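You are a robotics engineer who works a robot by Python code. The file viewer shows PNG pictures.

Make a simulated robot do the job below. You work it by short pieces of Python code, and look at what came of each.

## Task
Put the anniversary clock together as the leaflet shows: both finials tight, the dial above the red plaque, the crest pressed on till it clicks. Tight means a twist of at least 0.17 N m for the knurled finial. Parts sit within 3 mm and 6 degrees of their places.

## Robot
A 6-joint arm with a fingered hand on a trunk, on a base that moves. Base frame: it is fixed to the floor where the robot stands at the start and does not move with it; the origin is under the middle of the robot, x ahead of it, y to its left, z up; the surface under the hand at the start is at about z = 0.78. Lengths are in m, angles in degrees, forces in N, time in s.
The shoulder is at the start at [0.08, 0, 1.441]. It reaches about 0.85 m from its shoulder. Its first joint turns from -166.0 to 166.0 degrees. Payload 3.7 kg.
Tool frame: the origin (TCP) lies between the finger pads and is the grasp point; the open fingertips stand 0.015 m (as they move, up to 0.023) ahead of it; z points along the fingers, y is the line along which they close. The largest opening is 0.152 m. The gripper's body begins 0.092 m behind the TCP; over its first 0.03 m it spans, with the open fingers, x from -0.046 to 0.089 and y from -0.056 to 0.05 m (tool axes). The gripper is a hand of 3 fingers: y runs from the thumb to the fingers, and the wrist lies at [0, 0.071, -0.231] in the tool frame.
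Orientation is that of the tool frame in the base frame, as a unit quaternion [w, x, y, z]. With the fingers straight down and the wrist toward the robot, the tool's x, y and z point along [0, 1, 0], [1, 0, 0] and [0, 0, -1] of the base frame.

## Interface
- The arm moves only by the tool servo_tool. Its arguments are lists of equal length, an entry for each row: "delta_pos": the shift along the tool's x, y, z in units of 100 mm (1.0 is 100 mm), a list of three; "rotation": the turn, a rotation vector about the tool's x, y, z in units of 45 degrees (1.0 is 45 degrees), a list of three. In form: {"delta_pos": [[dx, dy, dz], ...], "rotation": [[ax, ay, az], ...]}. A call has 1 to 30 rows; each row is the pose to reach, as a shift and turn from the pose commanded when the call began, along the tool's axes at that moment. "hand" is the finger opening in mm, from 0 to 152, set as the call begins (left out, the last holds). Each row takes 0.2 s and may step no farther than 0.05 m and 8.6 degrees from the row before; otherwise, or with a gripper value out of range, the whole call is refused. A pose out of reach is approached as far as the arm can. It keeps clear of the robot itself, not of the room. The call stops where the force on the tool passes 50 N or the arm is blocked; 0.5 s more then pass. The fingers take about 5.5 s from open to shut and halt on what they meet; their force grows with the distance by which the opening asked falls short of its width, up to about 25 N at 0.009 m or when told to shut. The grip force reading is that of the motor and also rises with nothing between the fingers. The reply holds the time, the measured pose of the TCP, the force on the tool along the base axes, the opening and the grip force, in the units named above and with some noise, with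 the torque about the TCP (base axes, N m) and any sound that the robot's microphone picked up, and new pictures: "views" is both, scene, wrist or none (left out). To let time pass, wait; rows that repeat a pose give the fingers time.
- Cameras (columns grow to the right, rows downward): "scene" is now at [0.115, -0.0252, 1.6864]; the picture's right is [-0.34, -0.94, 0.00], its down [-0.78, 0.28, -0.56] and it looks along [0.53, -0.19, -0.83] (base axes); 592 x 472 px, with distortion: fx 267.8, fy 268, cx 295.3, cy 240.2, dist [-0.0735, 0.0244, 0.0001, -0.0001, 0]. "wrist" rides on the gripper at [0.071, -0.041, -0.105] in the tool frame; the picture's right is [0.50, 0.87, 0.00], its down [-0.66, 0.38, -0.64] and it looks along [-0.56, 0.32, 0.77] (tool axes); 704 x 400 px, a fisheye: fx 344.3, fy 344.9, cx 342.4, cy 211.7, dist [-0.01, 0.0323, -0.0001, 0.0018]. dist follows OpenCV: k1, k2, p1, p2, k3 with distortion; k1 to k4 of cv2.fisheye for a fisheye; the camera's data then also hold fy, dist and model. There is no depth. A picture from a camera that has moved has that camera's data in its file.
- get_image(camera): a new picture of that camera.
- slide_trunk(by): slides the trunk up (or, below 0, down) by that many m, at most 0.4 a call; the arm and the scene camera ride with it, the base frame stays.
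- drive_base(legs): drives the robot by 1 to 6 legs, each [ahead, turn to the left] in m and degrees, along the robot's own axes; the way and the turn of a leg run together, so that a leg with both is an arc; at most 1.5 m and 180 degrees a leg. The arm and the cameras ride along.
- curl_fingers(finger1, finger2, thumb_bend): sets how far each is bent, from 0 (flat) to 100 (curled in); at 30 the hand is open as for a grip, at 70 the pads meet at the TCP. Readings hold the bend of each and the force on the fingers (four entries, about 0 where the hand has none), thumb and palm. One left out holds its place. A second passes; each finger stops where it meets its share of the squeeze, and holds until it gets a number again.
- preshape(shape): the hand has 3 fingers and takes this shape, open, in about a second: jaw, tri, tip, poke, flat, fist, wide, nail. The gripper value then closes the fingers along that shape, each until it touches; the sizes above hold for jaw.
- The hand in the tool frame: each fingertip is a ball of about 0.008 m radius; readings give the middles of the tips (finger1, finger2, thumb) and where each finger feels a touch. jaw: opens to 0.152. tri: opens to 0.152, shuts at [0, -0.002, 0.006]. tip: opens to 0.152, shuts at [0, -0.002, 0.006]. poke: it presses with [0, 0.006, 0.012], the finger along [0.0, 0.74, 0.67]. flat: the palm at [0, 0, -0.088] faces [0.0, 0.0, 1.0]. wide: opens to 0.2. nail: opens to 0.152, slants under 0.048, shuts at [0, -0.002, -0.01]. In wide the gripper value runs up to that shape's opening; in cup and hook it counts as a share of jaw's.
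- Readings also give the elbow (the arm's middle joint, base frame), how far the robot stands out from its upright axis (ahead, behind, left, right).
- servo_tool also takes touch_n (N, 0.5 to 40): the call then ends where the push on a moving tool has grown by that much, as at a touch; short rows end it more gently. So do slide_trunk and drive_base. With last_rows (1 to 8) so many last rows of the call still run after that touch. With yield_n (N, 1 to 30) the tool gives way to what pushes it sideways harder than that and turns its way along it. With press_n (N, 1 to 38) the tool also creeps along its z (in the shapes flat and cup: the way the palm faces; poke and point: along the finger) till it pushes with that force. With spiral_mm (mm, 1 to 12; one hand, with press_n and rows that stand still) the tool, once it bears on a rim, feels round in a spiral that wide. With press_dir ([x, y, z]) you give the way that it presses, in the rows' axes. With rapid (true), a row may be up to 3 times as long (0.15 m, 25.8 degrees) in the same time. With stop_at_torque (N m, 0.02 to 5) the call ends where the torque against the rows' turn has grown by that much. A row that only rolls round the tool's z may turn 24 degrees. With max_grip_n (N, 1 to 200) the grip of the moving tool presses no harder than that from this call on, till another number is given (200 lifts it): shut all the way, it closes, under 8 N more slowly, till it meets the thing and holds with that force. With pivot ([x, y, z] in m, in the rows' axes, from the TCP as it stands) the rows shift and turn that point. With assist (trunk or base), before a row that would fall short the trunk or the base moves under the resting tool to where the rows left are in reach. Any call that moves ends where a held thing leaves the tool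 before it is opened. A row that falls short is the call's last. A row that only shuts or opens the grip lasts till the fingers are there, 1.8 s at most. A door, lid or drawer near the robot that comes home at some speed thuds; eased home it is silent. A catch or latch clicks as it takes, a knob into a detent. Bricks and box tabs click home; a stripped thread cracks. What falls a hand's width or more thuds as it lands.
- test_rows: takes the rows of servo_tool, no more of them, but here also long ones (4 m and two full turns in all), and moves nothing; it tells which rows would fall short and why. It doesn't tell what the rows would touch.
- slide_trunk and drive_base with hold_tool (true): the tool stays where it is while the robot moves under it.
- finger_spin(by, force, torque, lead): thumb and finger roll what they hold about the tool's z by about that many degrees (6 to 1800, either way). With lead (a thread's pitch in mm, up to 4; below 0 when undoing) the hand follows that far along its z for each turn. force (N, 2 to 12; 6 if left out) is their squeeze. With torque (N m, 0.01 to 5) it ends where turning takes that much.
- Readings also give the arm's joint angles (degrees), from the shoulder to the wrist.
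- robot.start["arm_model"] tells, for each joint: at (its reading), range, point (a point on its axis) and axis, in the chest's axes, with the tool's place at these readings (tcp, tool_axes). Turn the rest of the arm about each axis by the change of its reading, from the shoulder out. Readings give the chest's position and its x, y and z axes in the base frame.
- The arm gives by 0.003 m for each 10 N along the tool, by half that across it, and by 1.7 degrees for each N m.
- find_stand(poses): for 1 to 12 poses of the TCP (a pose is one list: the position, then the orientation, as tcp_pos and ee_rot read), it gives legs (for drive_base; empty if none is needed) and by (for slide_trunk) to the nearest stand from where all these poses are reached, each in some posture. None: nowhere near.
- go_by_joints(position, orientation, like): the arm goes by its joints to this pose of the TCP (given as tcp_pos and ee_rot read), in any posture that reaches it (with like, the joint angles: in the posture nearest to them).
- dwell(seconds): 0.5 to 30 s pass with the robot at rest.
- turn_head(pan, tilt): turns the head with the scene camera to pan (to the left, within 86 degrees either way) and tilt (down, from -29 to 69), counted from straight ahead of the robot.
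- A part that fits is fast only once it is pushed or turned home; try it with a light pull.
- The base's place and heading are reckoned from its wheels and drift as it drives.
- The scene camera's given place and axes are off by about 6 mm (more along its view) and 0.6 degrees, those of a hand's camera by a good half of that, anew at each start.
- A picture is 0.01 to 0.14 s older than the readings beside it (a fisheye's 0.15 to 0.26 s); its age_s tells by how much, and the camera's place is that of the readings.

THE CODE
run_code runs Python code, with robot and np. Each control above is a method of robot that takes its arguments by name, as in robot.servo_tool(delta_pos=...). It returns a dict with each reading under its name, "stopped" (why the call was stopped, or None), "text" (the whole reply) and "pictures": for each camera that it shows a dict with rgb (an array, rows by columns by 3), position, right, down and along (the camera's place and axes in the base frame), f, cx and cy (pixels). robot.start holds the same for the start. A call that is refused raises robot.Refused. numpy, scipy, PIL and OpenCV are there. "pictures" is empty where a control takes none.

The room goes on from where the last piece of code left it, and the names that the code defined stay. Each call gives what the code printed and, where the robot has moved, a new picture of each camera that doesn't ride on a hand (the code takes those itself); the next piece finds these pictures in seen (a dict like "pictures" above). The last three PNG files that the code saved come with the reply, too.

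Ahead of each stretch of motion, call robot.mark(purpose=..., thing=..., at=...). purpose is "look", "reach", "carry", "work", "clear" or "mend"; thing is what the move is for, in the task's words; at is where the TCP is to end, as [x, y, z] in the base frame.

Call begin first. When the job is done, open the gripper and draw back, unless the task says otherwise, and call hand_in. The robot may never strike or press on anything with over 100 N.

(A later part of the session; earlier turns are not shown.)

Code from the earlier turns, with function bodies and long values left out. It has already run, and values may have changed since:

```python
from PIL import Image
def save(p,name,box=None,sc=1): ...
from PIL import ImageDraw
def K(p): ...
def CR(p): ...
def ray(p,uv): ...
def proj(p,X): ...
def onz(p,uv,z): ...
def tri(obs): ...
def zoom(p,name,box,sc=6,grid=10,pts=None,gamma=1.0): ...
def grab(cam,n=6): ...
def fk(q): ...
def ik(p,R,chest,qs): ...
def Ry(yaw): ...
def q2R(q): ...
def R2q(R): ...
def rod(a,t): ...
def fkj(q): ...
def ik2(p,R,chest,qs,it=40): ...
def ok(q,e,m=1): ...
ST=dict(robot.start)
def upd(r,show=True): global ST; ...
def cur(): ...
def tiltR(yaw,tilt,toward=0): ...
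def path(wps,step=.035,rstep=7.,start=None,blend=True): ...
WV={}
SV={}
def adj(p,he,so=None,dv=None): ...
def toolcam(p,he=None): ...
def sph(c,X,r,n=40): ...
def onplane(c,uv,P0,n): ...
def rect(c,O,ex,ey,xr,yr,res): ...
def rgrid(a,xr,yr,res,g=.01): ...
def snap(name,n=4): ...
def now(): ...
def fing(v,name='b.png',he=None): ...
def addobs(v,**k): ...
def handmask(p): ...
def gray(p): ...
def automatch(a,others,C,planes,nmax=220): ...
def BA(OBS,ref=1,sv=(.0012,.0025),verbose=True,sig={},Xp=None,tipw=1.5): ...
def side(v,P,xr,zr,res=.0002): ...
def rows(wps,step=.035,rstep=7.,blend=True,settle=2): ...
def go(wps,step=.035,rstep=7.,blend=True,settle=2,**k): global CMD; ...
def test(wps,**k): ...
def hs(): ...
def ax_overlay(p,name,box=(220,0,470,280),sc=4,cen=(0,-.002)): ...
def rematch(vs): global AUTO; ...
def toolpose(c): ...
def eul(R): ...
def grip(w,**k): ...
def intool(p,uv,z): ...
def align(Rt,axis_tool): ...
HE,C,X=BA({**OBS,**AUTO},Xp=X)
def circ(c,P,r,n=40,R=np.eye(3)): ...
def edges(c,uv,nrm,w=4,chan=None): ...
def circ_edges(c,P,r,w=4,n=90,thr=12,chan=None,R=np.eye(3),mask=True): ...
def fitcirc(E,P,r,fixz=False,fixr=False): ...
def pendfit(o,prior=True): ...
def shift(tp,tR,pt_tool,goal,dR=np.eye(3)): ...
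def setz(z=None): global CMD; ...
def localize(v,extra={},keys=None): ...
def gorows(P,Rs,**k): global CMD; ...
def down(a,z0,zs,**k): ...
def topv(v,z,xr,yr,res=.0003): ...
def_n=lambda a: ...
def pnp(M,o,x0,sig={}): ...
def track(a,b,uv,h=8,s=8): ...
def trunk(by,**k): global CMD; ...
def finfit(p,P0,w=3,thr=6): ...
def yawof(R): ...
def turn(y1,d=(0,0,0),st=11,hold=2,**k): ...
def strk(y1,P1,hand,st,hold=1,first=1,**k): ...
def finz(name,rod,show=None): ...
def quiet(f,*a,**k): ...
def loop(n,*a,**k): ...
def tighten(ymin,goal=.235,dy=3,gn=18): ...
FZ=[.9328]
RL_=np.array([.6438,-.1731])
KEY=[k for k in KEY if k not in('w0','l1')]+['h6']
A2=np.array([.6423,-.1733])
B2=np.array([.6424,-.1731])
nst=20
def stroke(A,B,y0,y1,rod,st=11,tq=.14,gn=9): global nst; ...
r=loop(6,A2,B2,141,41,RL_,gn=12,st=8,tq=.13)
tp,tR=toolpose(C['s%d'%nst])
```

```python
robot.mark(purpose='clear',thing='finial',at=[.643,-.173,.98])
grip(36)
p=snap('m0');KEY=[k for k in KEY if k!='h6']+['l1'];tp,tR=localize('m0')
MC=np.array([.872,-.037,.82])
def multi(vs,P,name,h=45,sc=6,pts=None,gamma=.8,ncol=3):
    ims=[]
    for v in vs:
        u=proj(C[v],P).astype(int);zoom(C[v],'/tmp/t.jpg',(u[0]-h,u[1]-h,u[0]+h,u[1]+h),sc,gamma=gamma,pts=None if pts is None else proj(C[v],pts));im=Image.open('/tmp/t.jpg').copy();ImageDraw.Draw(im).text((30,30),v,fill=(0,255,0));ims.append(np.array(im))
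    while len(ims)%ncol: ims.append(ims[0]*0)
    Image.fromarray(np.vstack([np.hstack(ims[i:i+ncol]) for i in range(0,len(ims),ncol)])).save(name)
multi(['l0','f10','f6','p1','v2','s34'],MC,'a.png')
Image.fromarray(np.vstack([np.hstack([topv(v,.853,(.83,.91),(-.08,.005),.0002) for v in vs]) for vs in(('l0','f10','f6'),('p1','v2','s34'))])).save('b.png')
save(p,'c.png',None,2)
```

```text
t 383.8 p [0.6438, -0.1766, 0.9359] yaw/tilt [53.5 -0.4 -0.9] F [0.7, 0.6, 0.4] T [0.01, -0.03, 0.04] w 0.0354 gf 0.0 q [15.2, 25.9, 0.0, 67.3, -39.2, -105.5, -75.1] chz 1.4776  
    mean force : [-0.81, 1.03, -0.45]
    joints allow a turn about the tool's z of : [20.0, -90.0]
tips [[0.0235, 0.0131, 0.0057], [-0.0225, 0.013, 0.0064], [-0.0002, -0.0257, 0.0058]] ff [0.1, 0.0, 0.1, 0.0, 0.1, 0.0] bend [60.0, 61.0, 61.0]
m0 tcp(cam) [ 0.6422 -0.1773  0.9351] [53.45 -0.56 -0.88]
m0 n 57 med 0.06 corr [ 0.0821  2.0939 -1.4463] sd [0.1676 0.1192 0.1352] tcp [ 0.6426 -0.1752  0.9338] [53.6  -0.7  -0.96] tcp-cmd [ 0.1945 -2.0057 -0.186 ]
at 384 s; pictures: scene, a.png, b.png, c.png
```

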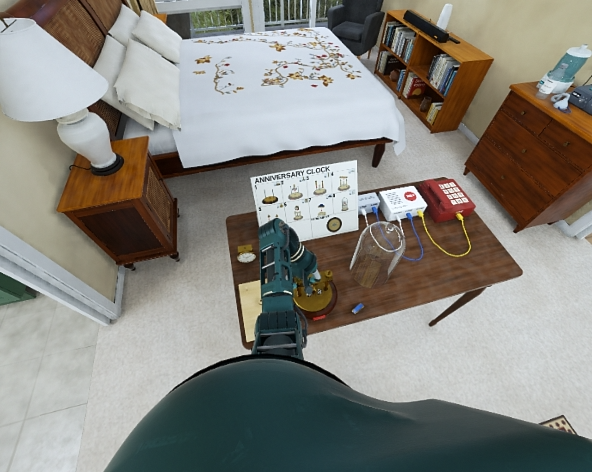

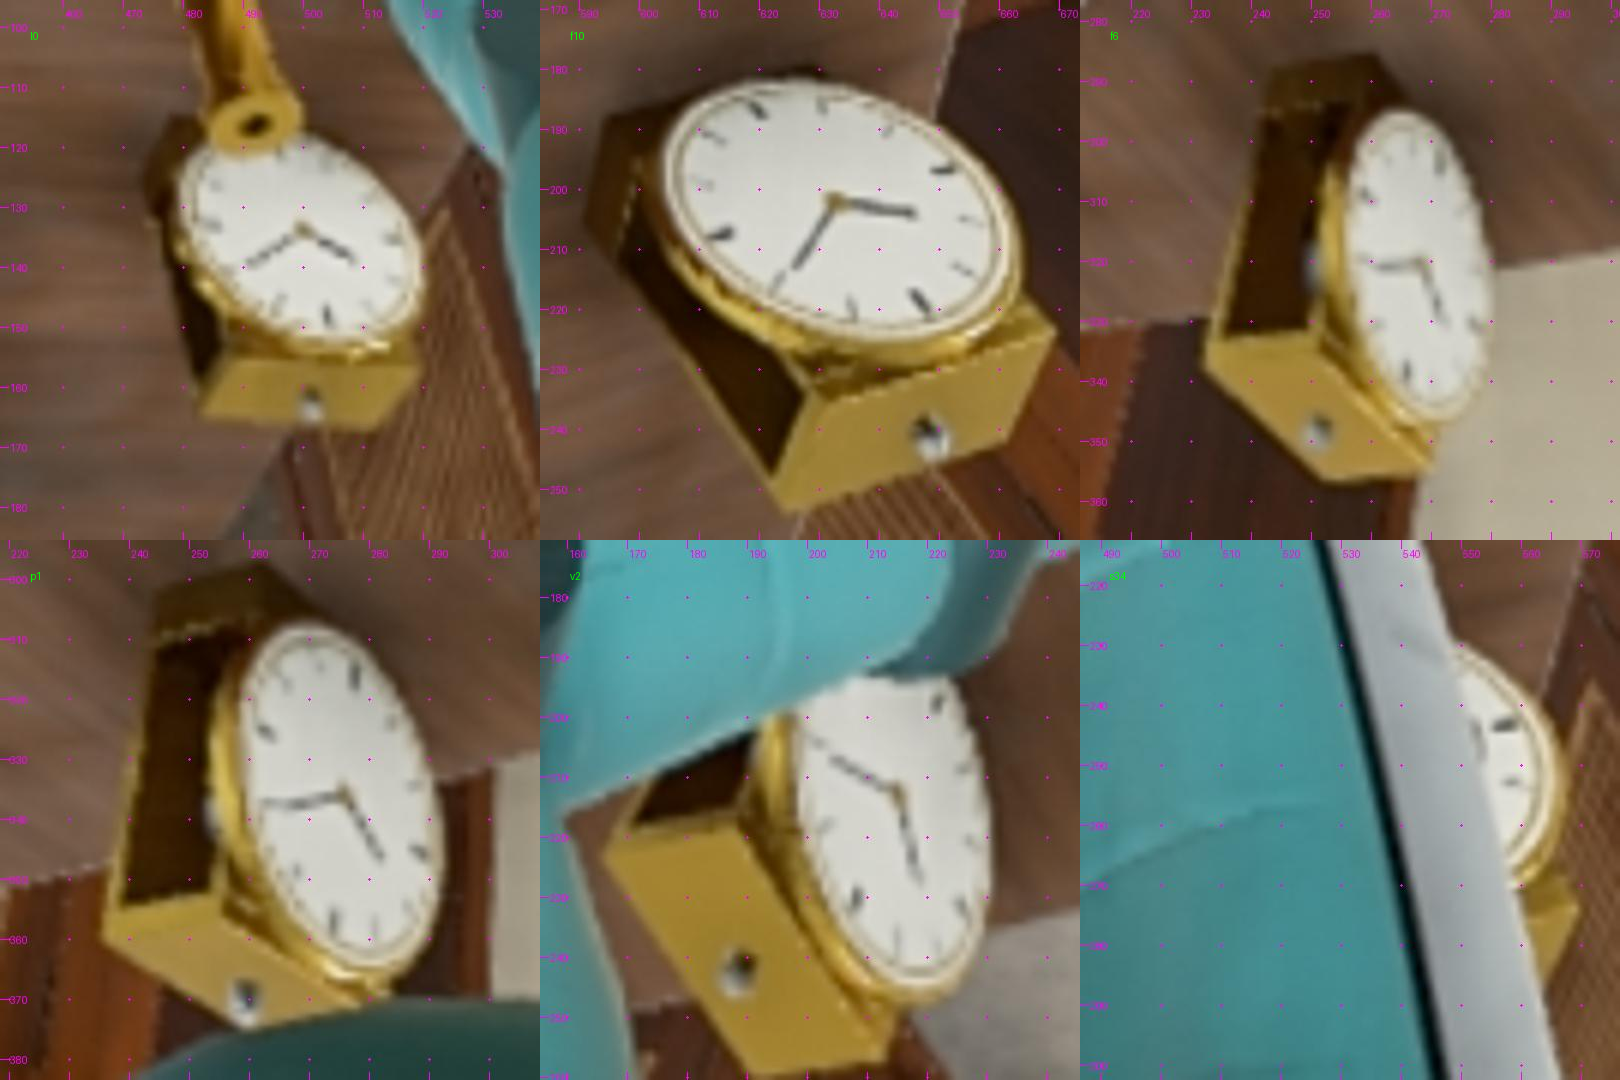

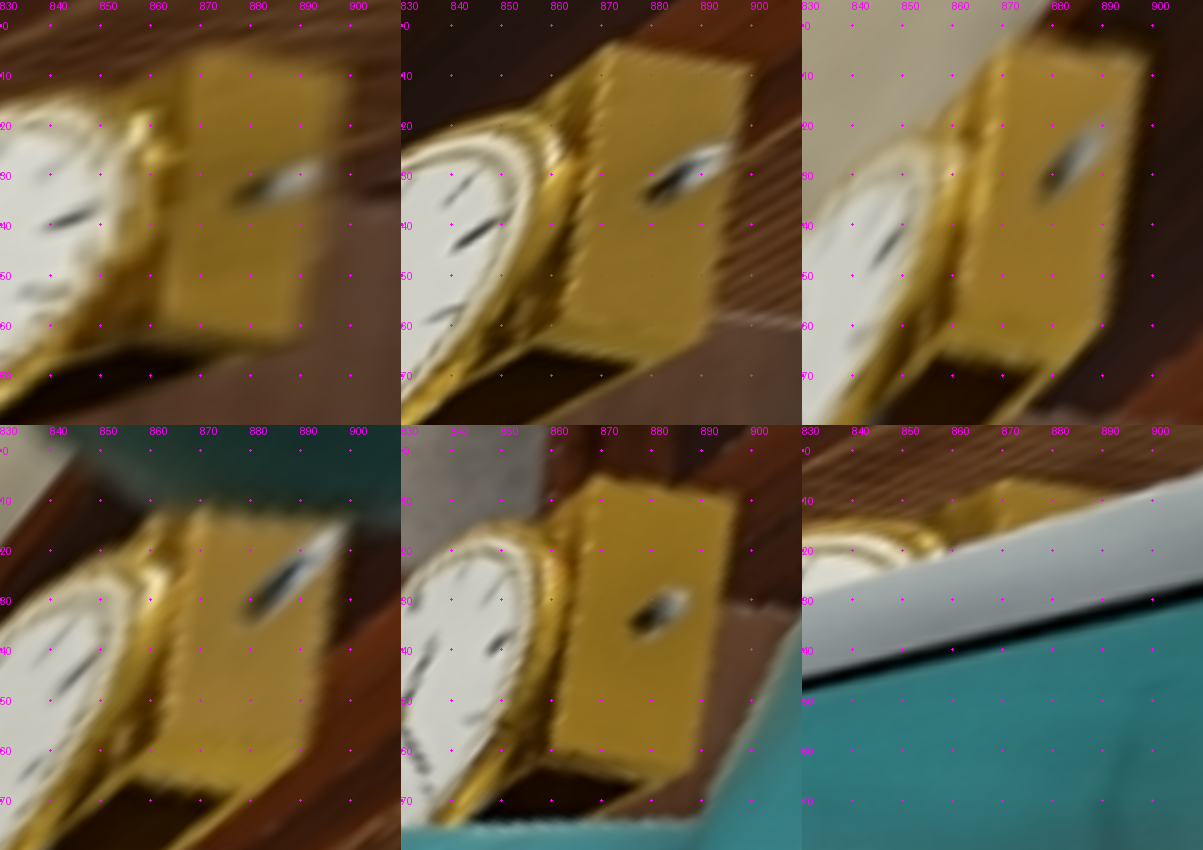

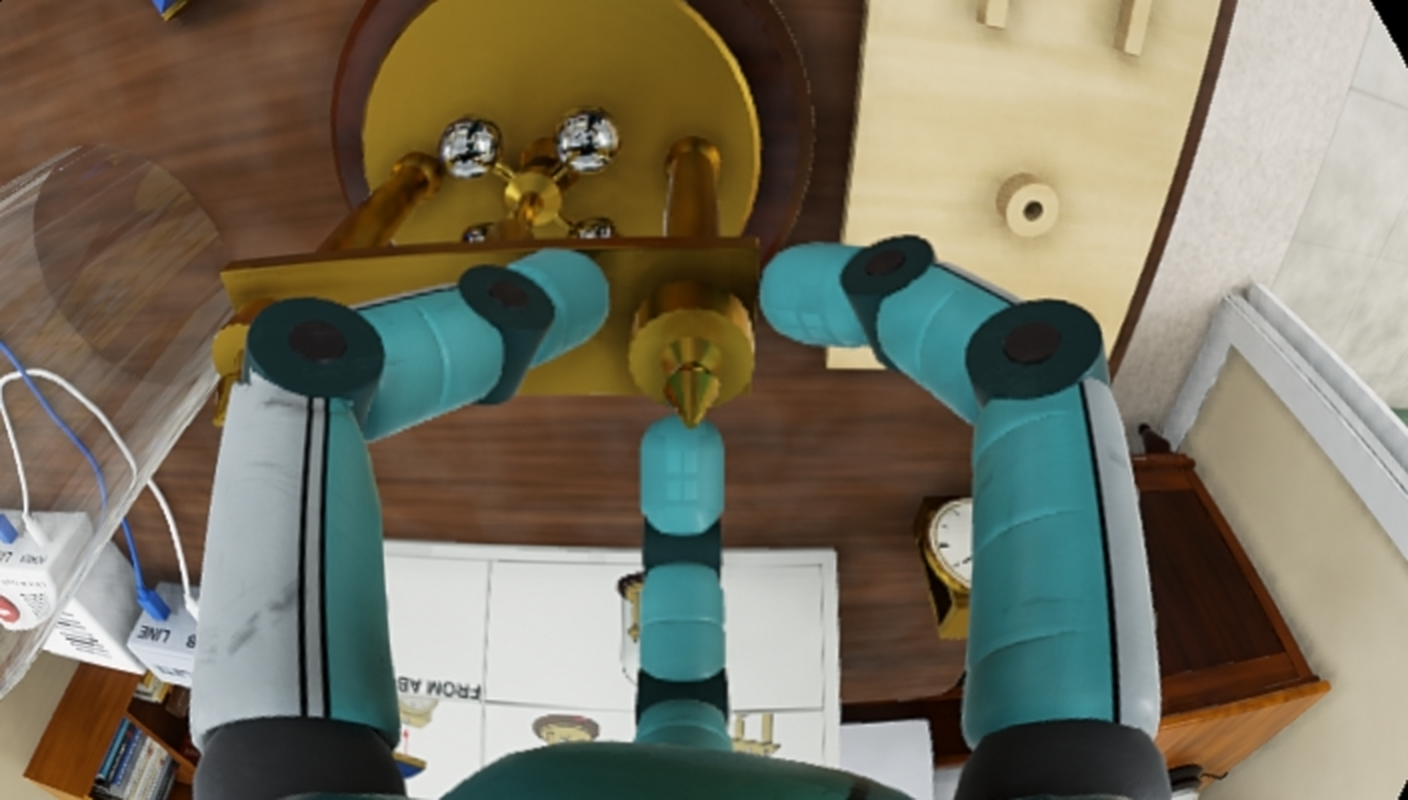

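```python
MO=dict(tFR=dict(l0=(487.5,156.3),f10=(630.5,236),f6=(251,336),p1=(255.5,357),v2=(188,218)),
 tFL=dict(l0=(519.5,157),f10=(669.7,224.2),f6=(271,354.5),v2=(212.5,257)),
 tBR=dict(l0=(482.7,164.7),f10=(625,254),f6=(232,338),p1=(235.3,360),v2=(166,223)),
 tBL=dict(l0=(512,167.2),f10=(661.3,242),f6=(252.5,356.3),v2=(191.3,259.7)),
 bFR=dict(f10=(594.3,187.8),f6=(260.3,285),p1=(262.5,297.3),l0=(477.7,114.7)),
 bBR=dict(f10=(590.5,205.7),f6=(243,287.3),p1=(244.5,301.3),l0=(473,123)),
 hub=dict(l0=(500,133.7),f10=(633,202),f6=(268.3,320.2),p1=(276,336),v2=(215,212.5)),
 m12=dict(l0=(504,148.3),f10=(647,219),f6=(266,338.5),p1=(274.3,357.3),v2=(208.2,230)),
 m6=dict(f10=(619.7,186.7),f6=(271.5,303),p1=(277.5,316.3),v2=(221.7,197.3)),
 m3=dict(f10=(613.7,207.5),f6=(258.7,311.5),p1=(262.7,325.5),l0=(484.5,132.7)),
 m9=dict(f10=(650.7,196.7),f6=(277.3,330.5),p1=(288.3,345.3),v2=(225.7,231.5),l0=(515,135.3)),
 stud=dict(l0=(501.7,164.5),f10=(649.7,243.5),f6=(251,349.7),v2=(188,244.5)))
MX={}
for n,o in MO.items():
    MX[n],e=tri([(C[v],u) for v,u in o.items()]);print(n,MX[n],np.abs(e).max())
ch=np.array(ST['chest position'])
for dx in(.06,.07,.08):
  for dz in(-.14,-.17,-.2):
    q,e=ik2((.883,-.038,.846),Ry(112),ch+[dx,0,dz],[0,40,0,50,-20,-90,-110]);q2,e2=ik2((.883,-.038,.89),Ry(112),ch+[dx,0,dz],q);print(dx,dz,ok(q,e),np.round(q),ok(q2,e2),np.round(q2))
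e=onz(C['d3'],[(490,75),(530,98),(570,78)],.3);print(e,np.linalg.norm(e[:,:2]-[.177,0],axis=1))
```

```text
tFR [ 0.8545 -0.0638  0.8586] 0.8
tFL [ 0.8658 -0.0076  0.8559] 1.1
tBR [ 0.8852 -0.0649  0.8559] 0.7
tBL [ 0.8927 -0.0128  0.8567] 0.5
bFR [ 0.8575 -0.0614  0.7767] 0.5
bBR [ 0.8885 -0.0628  0.7718] 1.4
hub [ 0.8564 -0.0337  0.8175] 0.5
m12 [ 0.855  -0.0346  0.8463] 0.4
m6 [ 0.8562 -0.0339  0.7901] 0.7
m3 [ 0.8519 -0.0606  0.8187] 1.5
m9 [ 0.8611 -0.0062  0.8173] 0.2
stud [ 0.8759 -0.0365  0.8614] 0.8
0.06 -0.14 False [ -3.  61.   0.  16. -43. -63. -91.] True [  -3.   52.    0.   37.  -38.  -77. -104.]
0.06 -0.17 True [  -3.   54.    0.   31.  -39.  -74. -102.] True [  -3.   51.    0.   45.  -38.  -83. -109.]
0.06 -0.2 True [  -3.   52.    0.   42.  -38.  -81. -107.] True [  -3.   52.    0.   51.  -37.  -88. -113.]
0.07 -0.14 True [ -3.  52.   0.  26. -40. -70. -98.] True [  -3.   49.    0.   44.  -38.  -81. -107.]
0.07 -0.17 True [  -3.   49.    0.   40.  -38.  -78. -105.] True [  -3.   49.    0.   51.  -38.  -86. -111.]
0.07 -0.2 True [  -3.   48.    0.   48.  -38.  -84. -109.] True [  -3.   49.    0.   56.  -37.  -90. -114.]
0.08 -0.14 True [  -3.   47.    0.   37.  -39.  -74. -102.] True [  -3.   46.    0.   50.  -38.  -83. -109.]
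0.08 -0.17 True [  -3.   46.    0.   47.  -38.  -81. -107.] True [  -3.   46.    0.   56.  -37.  -88. -113.]
0.08 -0.2 True [  -3.   46.    0.   54.  -38.  -86. -111.] True [  -3.   47.    0.   61.  -37.  -93. -116.]
[[0.3381 0.1206 0.3   ]
 [0.2285 0.2207 0.3   ]
 [0.0889 0.1925 0.3   ]] [0.2012 0.2266 0.2117]
at 384 s; pictures: none, as the robot has not moved
```

```python
import inspect
s=grab('scene',6);save(s,'s.png',None,2);save(WV['m0'],'w.png',None,2)
print(ST['head pan, tilt'],ST['trunk travel left (down, up)'],ST['robot x, y, heading'],ST['stands out'],ST['elbow']);print(list(WV.keys()),list(C.keys()),KEY);print(s['position'])
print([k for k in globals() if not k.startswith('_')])
```

```text
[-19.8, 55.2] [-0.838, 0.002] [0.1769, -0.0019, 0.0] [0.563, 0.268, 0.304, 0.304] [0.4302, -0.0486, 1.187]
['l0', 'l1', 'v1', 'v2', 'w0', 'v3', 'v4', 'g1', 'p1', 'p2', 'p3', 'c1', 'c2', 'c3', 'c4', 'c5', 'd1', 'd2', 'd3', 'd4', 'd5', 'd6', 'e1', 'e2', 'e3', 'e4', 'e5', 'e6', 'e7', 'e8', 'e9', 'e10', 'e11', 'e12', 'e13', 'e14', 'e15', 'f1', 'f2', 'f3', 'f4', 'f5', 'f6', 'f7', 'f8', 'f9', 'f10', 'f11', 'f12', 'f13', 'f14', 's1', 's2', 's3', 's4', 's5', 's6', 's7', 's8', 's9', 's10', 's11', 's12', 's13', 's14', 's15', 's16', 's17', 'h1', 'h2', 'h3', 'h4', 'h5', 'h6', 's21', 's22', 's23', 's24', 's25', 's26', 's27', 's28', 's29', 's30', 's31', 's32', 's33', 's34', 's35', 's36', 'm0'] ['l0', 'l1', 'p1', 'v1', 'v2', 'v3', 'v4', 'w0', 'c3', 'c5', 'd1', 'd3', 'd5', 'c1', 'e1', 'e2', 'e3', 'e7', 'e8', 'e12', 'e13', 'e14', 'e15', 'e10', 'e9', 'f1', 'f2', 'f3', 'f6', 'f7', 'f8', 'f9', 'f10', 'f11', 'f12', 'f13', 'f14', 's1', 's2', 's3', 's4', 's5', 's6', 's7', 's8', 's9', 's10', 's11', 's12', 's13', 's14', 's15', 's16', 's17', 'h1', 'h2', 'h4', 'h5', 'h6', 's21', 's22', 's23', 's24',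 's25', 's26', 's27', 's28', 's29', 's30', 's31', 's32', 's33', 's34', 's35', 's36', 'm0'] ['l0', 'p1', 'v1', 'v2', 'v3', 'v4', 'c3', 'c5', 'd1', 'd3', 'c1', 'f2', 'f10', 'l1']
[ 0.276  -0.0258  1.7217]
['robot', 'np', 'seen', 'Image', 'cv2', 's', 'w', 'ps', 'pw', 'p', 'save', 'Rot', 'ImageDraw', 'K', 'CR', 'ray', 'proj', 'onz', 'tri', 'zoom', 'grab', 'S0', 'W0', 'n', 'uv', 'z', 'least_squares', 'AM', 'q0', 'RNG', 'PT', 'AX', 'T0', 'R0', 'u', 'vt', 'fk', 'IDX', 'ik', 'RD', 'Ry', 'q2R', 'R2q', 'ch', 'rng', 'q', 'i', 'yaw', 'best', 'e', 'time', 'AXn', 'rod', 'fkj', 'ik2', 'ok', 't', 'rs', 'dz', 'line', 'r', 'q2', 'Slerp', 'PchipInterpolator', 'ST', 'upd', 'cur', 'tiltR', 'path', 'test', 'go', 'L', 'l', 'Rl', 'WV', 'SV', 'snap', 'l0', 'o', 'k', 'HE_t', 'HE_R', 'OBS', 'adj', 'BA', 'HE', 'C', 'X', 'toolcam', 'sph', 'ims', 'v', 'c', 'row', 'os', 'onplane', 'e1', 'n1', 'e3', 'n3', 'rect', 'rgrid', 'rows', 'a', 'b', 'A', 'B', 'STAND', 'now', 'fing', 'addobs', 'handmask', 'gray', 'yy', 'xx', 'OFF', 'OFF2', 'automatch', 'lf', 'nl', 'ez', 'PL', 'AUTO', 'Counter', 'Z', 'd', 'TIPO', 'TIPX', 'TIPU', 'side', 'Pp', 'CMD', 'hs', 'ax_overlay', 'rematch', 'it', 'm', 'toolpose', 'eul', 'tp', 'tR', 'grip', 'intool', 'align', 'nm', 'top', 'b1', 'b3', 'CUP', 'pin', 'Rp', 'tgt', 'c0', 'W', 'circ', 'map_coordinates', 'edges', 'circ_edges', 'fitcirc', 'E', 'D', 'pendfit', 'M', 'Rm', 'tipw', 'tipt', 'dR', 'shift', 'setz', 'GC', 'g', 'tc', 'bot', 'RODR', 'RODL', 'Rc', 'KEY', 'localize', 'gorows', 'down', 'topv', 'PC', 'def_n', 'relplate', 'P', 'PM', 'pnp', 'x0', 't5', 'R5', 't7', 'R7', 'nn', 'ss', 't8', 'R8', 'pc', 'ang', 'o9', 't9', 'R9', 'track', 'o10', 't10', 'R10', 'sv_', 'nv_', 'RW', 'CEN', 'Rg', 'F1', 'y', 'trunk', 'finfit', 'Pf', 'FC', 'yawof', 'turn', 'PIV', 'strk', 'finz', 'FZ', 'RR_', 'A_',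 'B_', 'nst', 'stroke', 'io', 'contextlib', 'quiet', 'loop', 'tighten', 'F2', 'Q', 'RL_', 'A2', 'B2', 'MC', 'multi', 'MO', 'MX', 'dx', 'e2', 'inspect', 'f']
at 384 s; pictures: s.png, w.png
```

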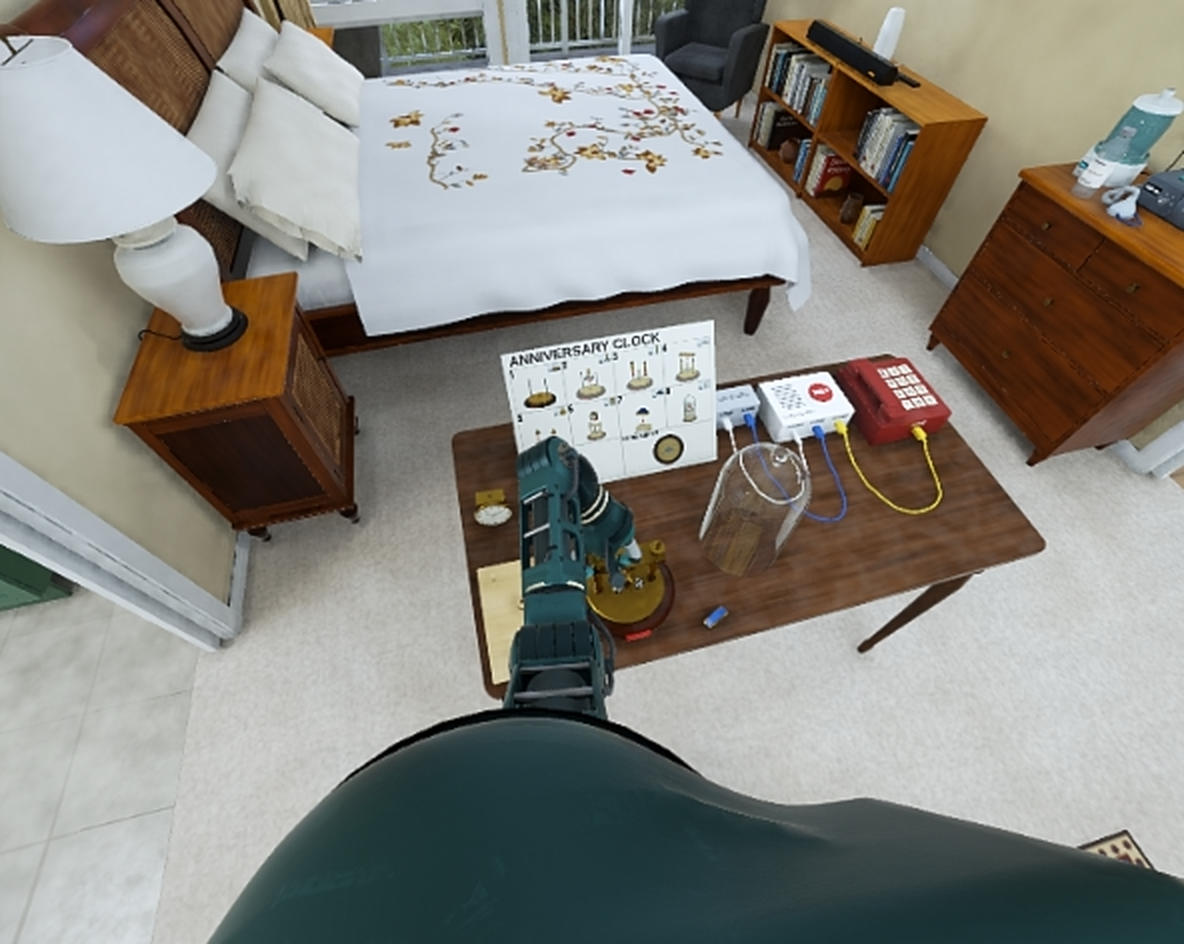

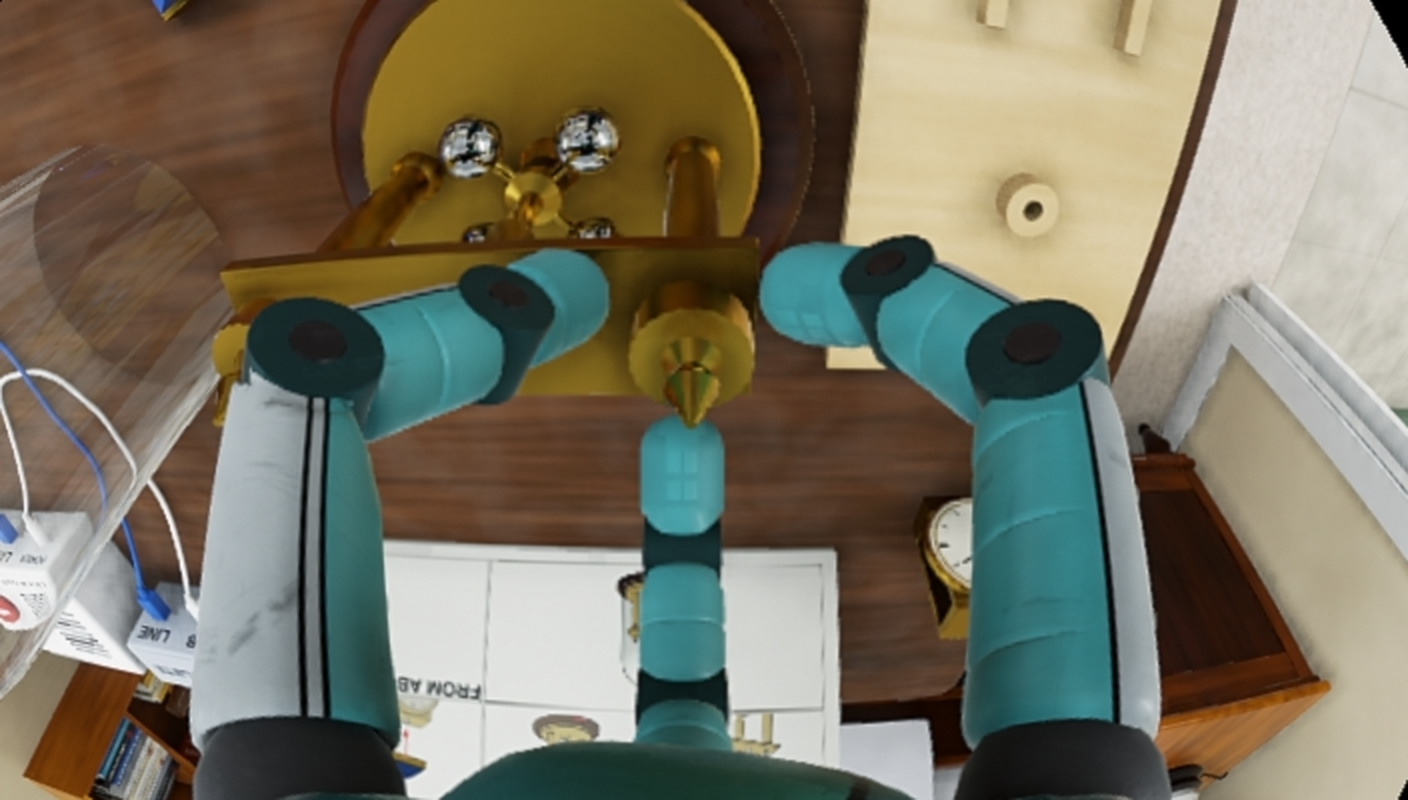

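```python
CMD=toolpose(C['m0']);print(CMD[0],eul(CMD[1]),ST['chest position'])
qn=np.array(ST['joint angles'],float)
def feas(p,R,chest,seeds=None):
    for s_ in (seeds or [qn,[15,26,0,67,-39,-105,-135],[0,10,0,60,-20,-90,-140],[30,40,0,90,-50,-100,-150]]):
        q,e=ik2(p,R,np.array(chest),s_)
        if ok(q,e): return q
    return None
cx=ST['chest position'][0]
for dxx in (0,.04,.075):
  for cz in (1.47,1.40,1.35,1.30,1.25,1.2,1.15,1.1):
    print(dxx,cz,''.join('X' if feas((.884,-.038,z),Ry(111.5),(cx+dxx,0,cz)) is not None else '.' for z in np.arange(.84,1.1,.02)),''.join('X' if feas((.646,-.224,z),Ry(113.8),(cx+dxx,0,cz)) is not None else '.' for z in np.arange(.98,1.1,.02)))
```

```text
[ 0.6426 -0.1752  0.9338] [53.6  -0.7  -0.96] [0.175, -0.0013, 1.4776]
0 1.47 .............. XXXXXXX
0 1.4 .............. XXXXXXX
0 1.35 .............. XXXXX..
0 1.3 .............. XXX....
0 1.25 .............. .......
0 1.2 .............. .......
0 1.15 .............. .......
0 1.1 .............. .......
0.04 1.47 ...........XXX XXXXXXX
0.04 1.4 .......XXXXXXX XXXXXXX
0.04 1.35 .....XXXXXXXXX XXXX...
0.04 1.3 ..XXXXXXXXXXXX XX.....
0.04 1.25 XXXXXXXXXXXXXX .......
0.04 1.2 XXXXXXXXXXXXXX .......
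0.04 1.15 XXXXXXXXXXXXXX .......
0.04 1.1 XXXXXXXXXXXX.. .......
0.075 1.47 .......XXXXXXX XXXXXXX
0.075 1.4 ...XXXXXXXXXXX XXXXXX.
0.075 1.35 .XXXXXXXXXXXXX XXX....
0.075 1.3 XXXXXXXXXXXXXX X......
0.075 1.25 XXXXXXXXXXXXXX .......
0.075 1.2 XXXXXXXXXXX... .......
0.075 1.15 XXXXXXXXX..... .......
0.075 1.1 XXXXXX........ .......
at 384 s; pictures: none, as the robot has not moved
```

```python
W=[((.6426,-.1745,.985),56),((.70,-.13,1.06),78),((.834,-.038,1.125),111.5)]
if test(W):
    robot.mark(purpose='reach',thing='movement',at=[.884,-.038,.846])
    go(W,hand=84);snap('m1');tp,tR=localize('m1');save(WV['m1'],'w.png',None,2)
```

```text
every row is in reach
t 386.6 p [0.837, -0.0408, 1.1253] yaw/tilt [111.2   0.4   0.2] F [-0.9, 0.1, 0.1] T [0.03, 0.01, 0.0] w 0.0834 gf 0.1 q [-2.4, 54.8, 0.0, 53.5, -37.3, -92.9, -116.0] chz 1.4776  
    joints allow a turn about the tool's z of : [30.0, -50.0]
  cmd [ 0.834 -0.038  1.125] read-cmd [ 3.  -2.8  0.3] cam-cmd [ 2.4713 -3.7613  0.7129]
m1 tcp(cam) [ 0.8365 -0.0418  1.1257] [111.16   0.4    0.33]
m1 n 79 med 0.047 corr [0.1134 2.9497 1.156 ] sd [0.1744 0.1468 0.1506] tcp [ 0.8364 -0.0388  1.1268] [111.24   0.47   0.29] tcp-cmd [ 2.365  -0.8068  1.773 ]
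at 387 s; pictures: scene, w.png
```

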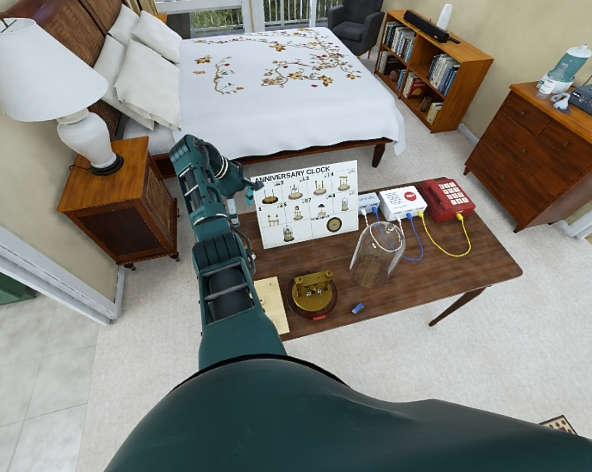

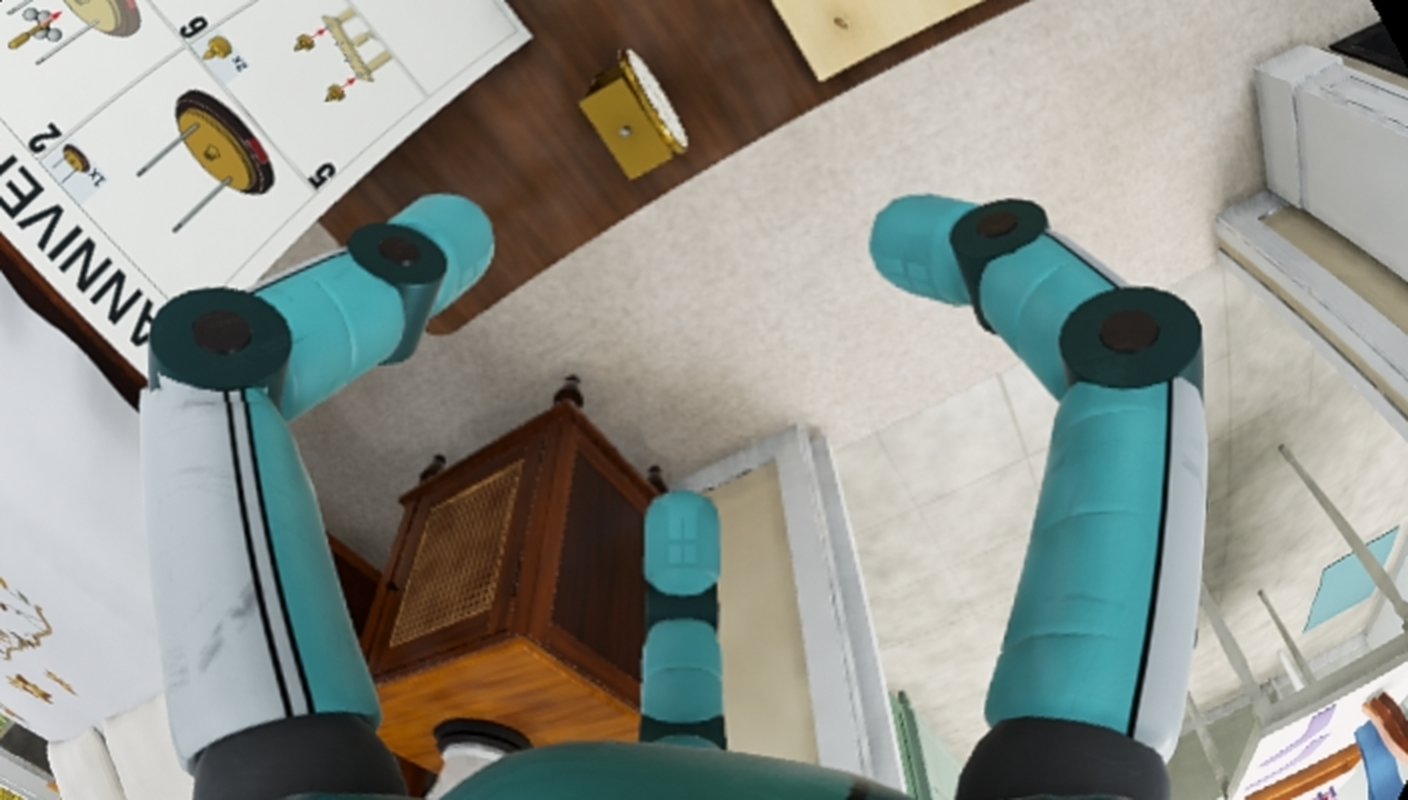

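```python
SV['m1']=grab('scene',12)
CMD=(tp.copy(),tR.copy())
def drive(d,**k):
    global CMD
    a=np.array(ST['robot x, y, heading']);r=upd(robot.drive_base(legs=[[d,0]],**k));b=np.array(r['robot x, y, heading']);print('base',a,b)
    if not k.get('hold_tool'): CMD=(CMD[0]+np.r_[(b-a)[:2],0],CMD[1])
    return r
src=inspect.getsource(localize).replace('def localize(v,extra={},keys=None):','def localize(v,extra={},keys=None,sg=(.0015,.003)):\n    SG=np.repeat(sg,3)').replace('[.0015,.0015,.0015,.003,.003,.003]','SG').replace('[:3]*1.5','[:3]*sg[0]*1e3')
exec(src)
drive(.048);SV['m2']=grab('scene',12);snap('m2');tp,tR=localize('m2',keys=KEY+['m1'],sg=(.005,.008))
trunk(-.215);snap('m3');tp,tR=localize('m3',keys=KEY+['m1','m2'],sg=(.005,.008));save(WV['m3'],'w.png',None,2)
```

```text
t 388.1 p [0.888, -0.0408, 1.1239] yaw/tilt [111.1   0.5   0.4] F [-0.4, 0.0, -0.1] T [-0.03, 0.07, -0.02] w 0.0834 gf 0.1 q [-2.4, 54.8, 0.0, 53.4, -37.3, -92.9, -115.9] chz 1.4773  
base [ 0.1769 -0.0019  0.    ] [ 0.2245 -0.0007  0.1   ]
m2 tcp(cam) [ 0.8876 -0.0403  1.1233] [111.09   0.57   0.25]
m2 n 156 med 0.03 corr [-0.7929  2.1141  2.3497] sd [0.1128 0.0831 0.1087] tcp [ 0.8871 -0.0379  1.1259] [111.23   0.37   0.34] tcp-cmd [ 3.1179 -0.2606 -0.8832]
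t 391.3 p [0.8854, -0.0402, 0.912] yaw/tilt [111.2   0.4   0.4] F [0.0, -0.1, -0.2] T [0.02, -0.01, 0.03] w 0.0834 gf 0.2 q [-2.4, 54.8, 0.0, 53.5, -37.3, -92.9, -115.9] chz 1.2616  
m3 tcp(cam) [ 0.8852 -0.0407  0.9116] [111.04   0.42   0.24]
m3 n 114 med 0.043 corr [ 1.1983  2.1929 -2.1861] sd [0.1457 0.083  0.1236] tcp [ 0.8863 -0.0381  0.9096] [111.26   0.33   0.38] tcp-cmd [ 2.338  -0.4796 -2.1389]
at 391 s; pictures: scene, w.png
```

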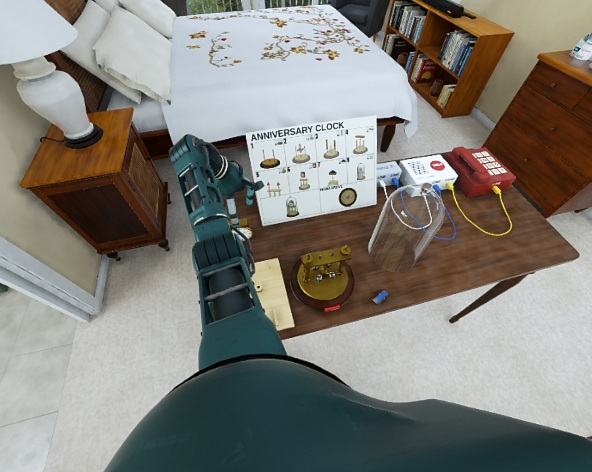

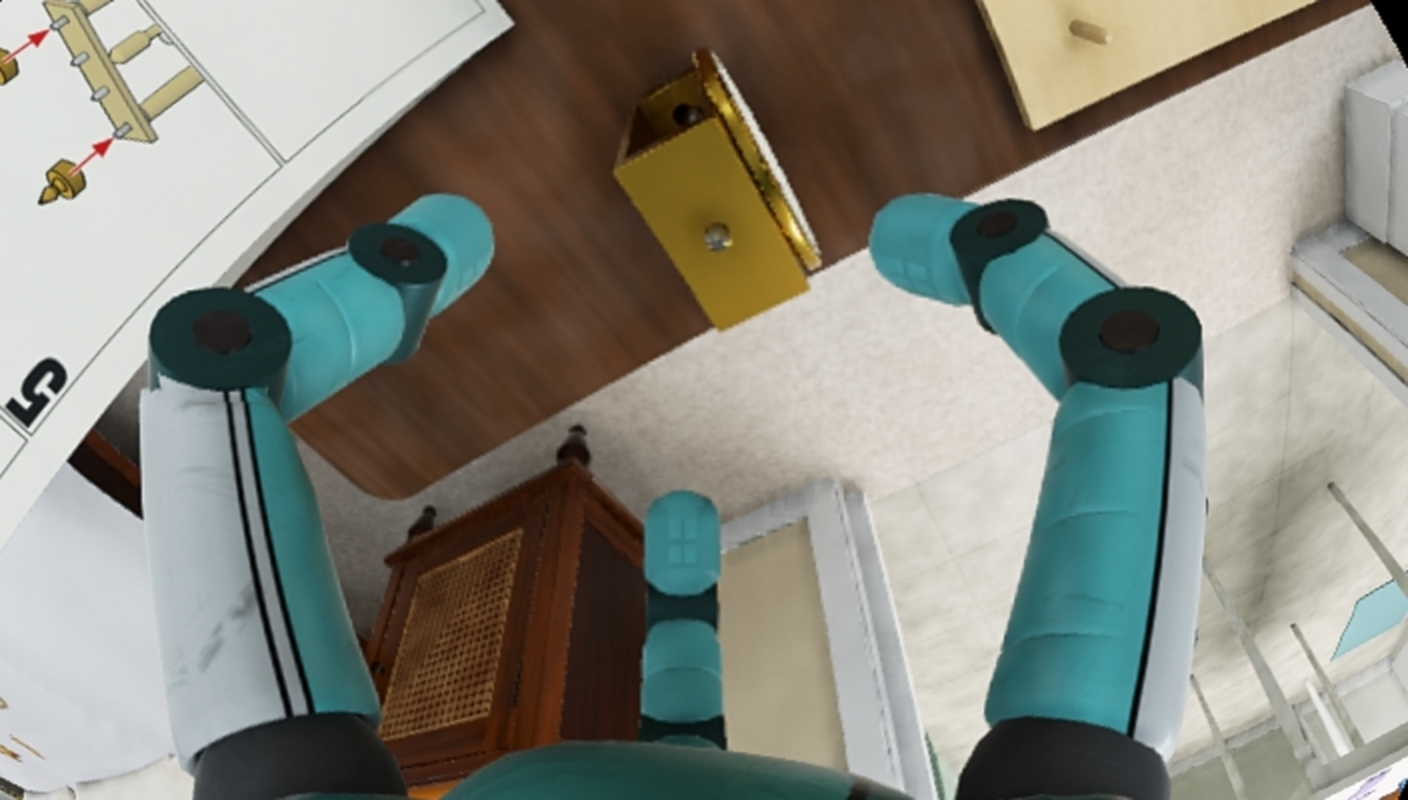

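```python
SV['m3']=grab('scene',12)
zoom(C['m3'],'a.png',(295,15,425,175),7,gamma=.6,pts=proj(C['m3'],list(MX.values())))
multi(['m1','m2'],MX['stud'],h=42,sc=9,pts=list(MX.values()),ncol=2,gamma=.65)
print(MO)
```

```text
Traceback (most recent call last):
  File "code88", line 3, in <module>
    multi(['m1','m2'],MX['stud'],h=42,sc=9,pts=list(MX.values()),ncol=2,gamma=.65)
    ~~~~~^^^^^^^^^^^^^^^^^^^^^^^^^^^^^^^^^^^^^^^^^^^^^^^^^^^^^^^^^^^^^^^^^^^^^^^^^
TypeError: multi() missing 1 required positional argument: 'name'
at 391 s; pictures: a.png
```

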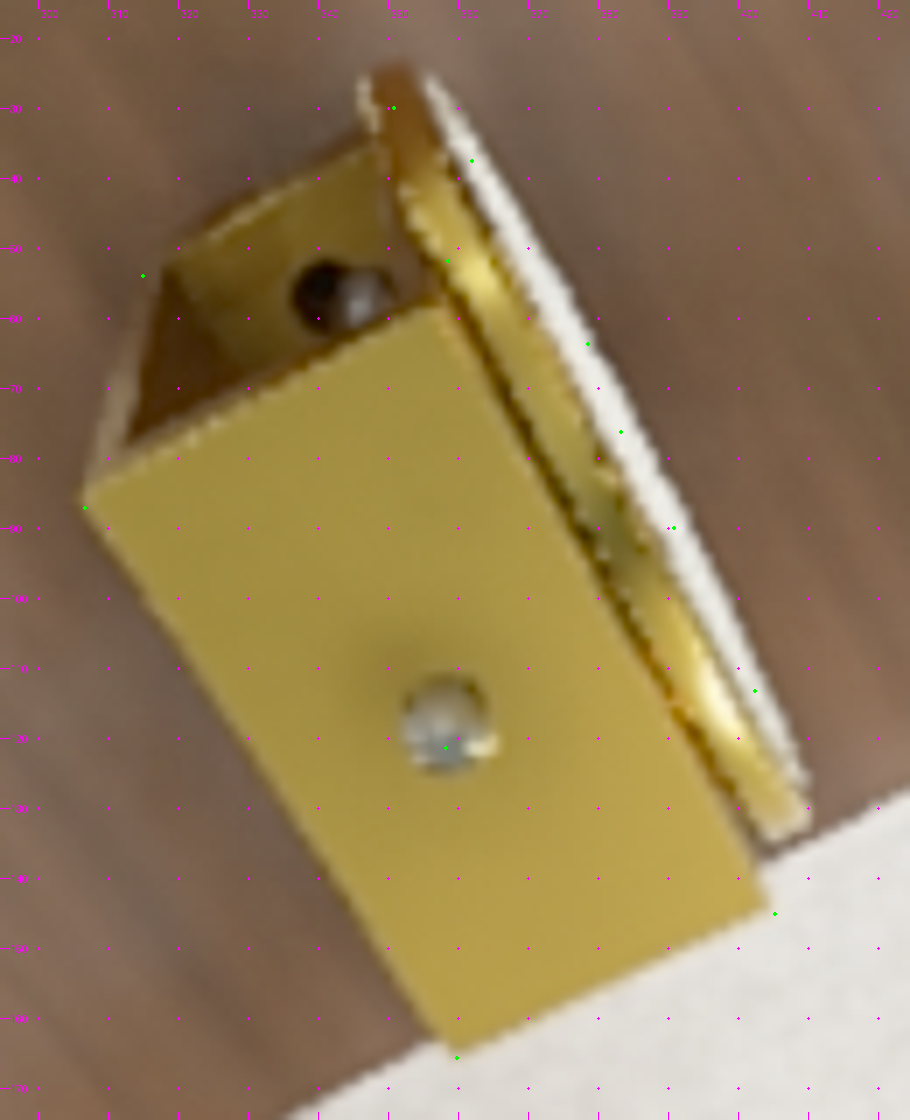

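```python
o3={'tBR':(306.2,85.3),'tFR':(356.6,58.2),'tFL':(404.8,144.2),'tBL':(359.8,165.4)}
for z in(.854,.856,.858):
    P={k:onz(C['m3'],uv,z) for k,uv in o3.items()};c=np.mean(list(P.values()),0)
    print(z,c,[np.round(np.linalg.norm(P[a]-P[b])*1e3,1) for a,b in [('tBR','tBL'),('tFR','tFL'),('tBR','tFR'),('tBL','tFL')]],[np.round(np.degrees(np.arctan2(*(P[b]-P[a])[1::-1])),1) for a,b in [('tBR','tBL'),('tFR','tFL'),('tBR','tFR'),('tBL','tFL')]])
P={k:onz(C['m3'],uv,.856) for k,uv in o3.items()}
print(MO)
vs=list({v for k in MO for v in MO[k]});print(vs)
multi(['m1','m2']+vs[:4],MX['stud']-[0,0,.02],'a.png',h=40,sc=6,pts=list(P.values())+[p-[0,0,.08] for p in P.values()],ncol=3,gamma=.65)
```

```text
0.854 [ 0.8756 -0.0362  0.854 ] [np.float64(54.6), np.float64(54.3), np.float64(28.0), np.float64(27.8)] [np.float64(81.4), np.float64(81.2), np.float64(170.5), np.float64(171.0)]
0.856 [ 0.8752 -0.037   0.856 ] [np.float64(53.9), np.float64(53.7), np.float64(27.7), np.float64(27.4)] [np.float64(81.4), np.float64(81.2), np.float64(170.5), np.float64(171.0)]
0.858 [ 0.8747 -0.0377  0.858 ] [np.float64(53.3), np.float64(53.0), np.float64(27.3), np.float64(27.1)] [np.float64(81.4), np.float64(81.2), np.float64(170.5), np.float64(171.0)]
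{'tFR': {'l0': (487.5, 156.3), 'f10': (630.5, 236), 'f6': (251, 336), 'p1': (255.5, 357), 'v2': (188, 218)}, 'tFL': {'l0': (519.5, 157), 'f10': (669.7, 224.2), 'f6': (271, 354.5), 'v2': (212.5, 257)}, 'tBR': {'l0': (482.7, 164.7), 'f10': (625, 254), 'f6': (232, 338), 'p1': (235.3, 360), 'v2': (166, 223)}, 'tBL': {'l0': (512, 167.2), 'f10': (661.3, 242), 'f6': (252.5, 356.3), 'v2': (191.3, 259.7)}, 'bFR': {'f10': (594.3, 187.8), 'f6': (260.3, 285), 'p1': (262.5, 297.3), 'l0': (477.7, 114.7)}, 'bBR': {'f10': (590.5, 205.7), 'f6': (243, 287.3), 'p1': (244.5, 301.3), 'l0': (473, 123)}, 'hub': {'l0': (500, 133.7), 'f10': (633, 202), 'f6': (268.3, 320.2), 'p1': (276, 336), 'v2': (215, 212.5)}, 'm12': {'l0': (504, 148.3), 'f10': (647, 219), 'f6': (266, 338.5), 'p1': (274.3, 357.3), 'v2': (208.2, 230)}, 'm6': {'f10': (619.7, 186.7), 'f6': (271.5, 303), 'p1': (277.5, 316.3), 'v2': (221.7, 197.3)}, 'm3': {'f10': (613.7, 207.5), 'f6': (258.7, 311.5), 'p1': (262.7, 325.5), 'l0': (484.5, 132.7)}, 'm9': {'f10': (650.7, 196.7), 'f6': (277.3, 330.5), 'p1': (288.3, 345.3), 'v2': (225.7, 231.5), 'l0': (515, 135.3)}, 'stud': {'l0': (501.7, 164.5), 'f10': (649.7, 243.5), 'f6': (251, 349.7), 'v2': (188, 244.5)}}
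['f6', 'l0', 'f10', 'v2', 'p1']
at 391 s; pictures: a.png
```

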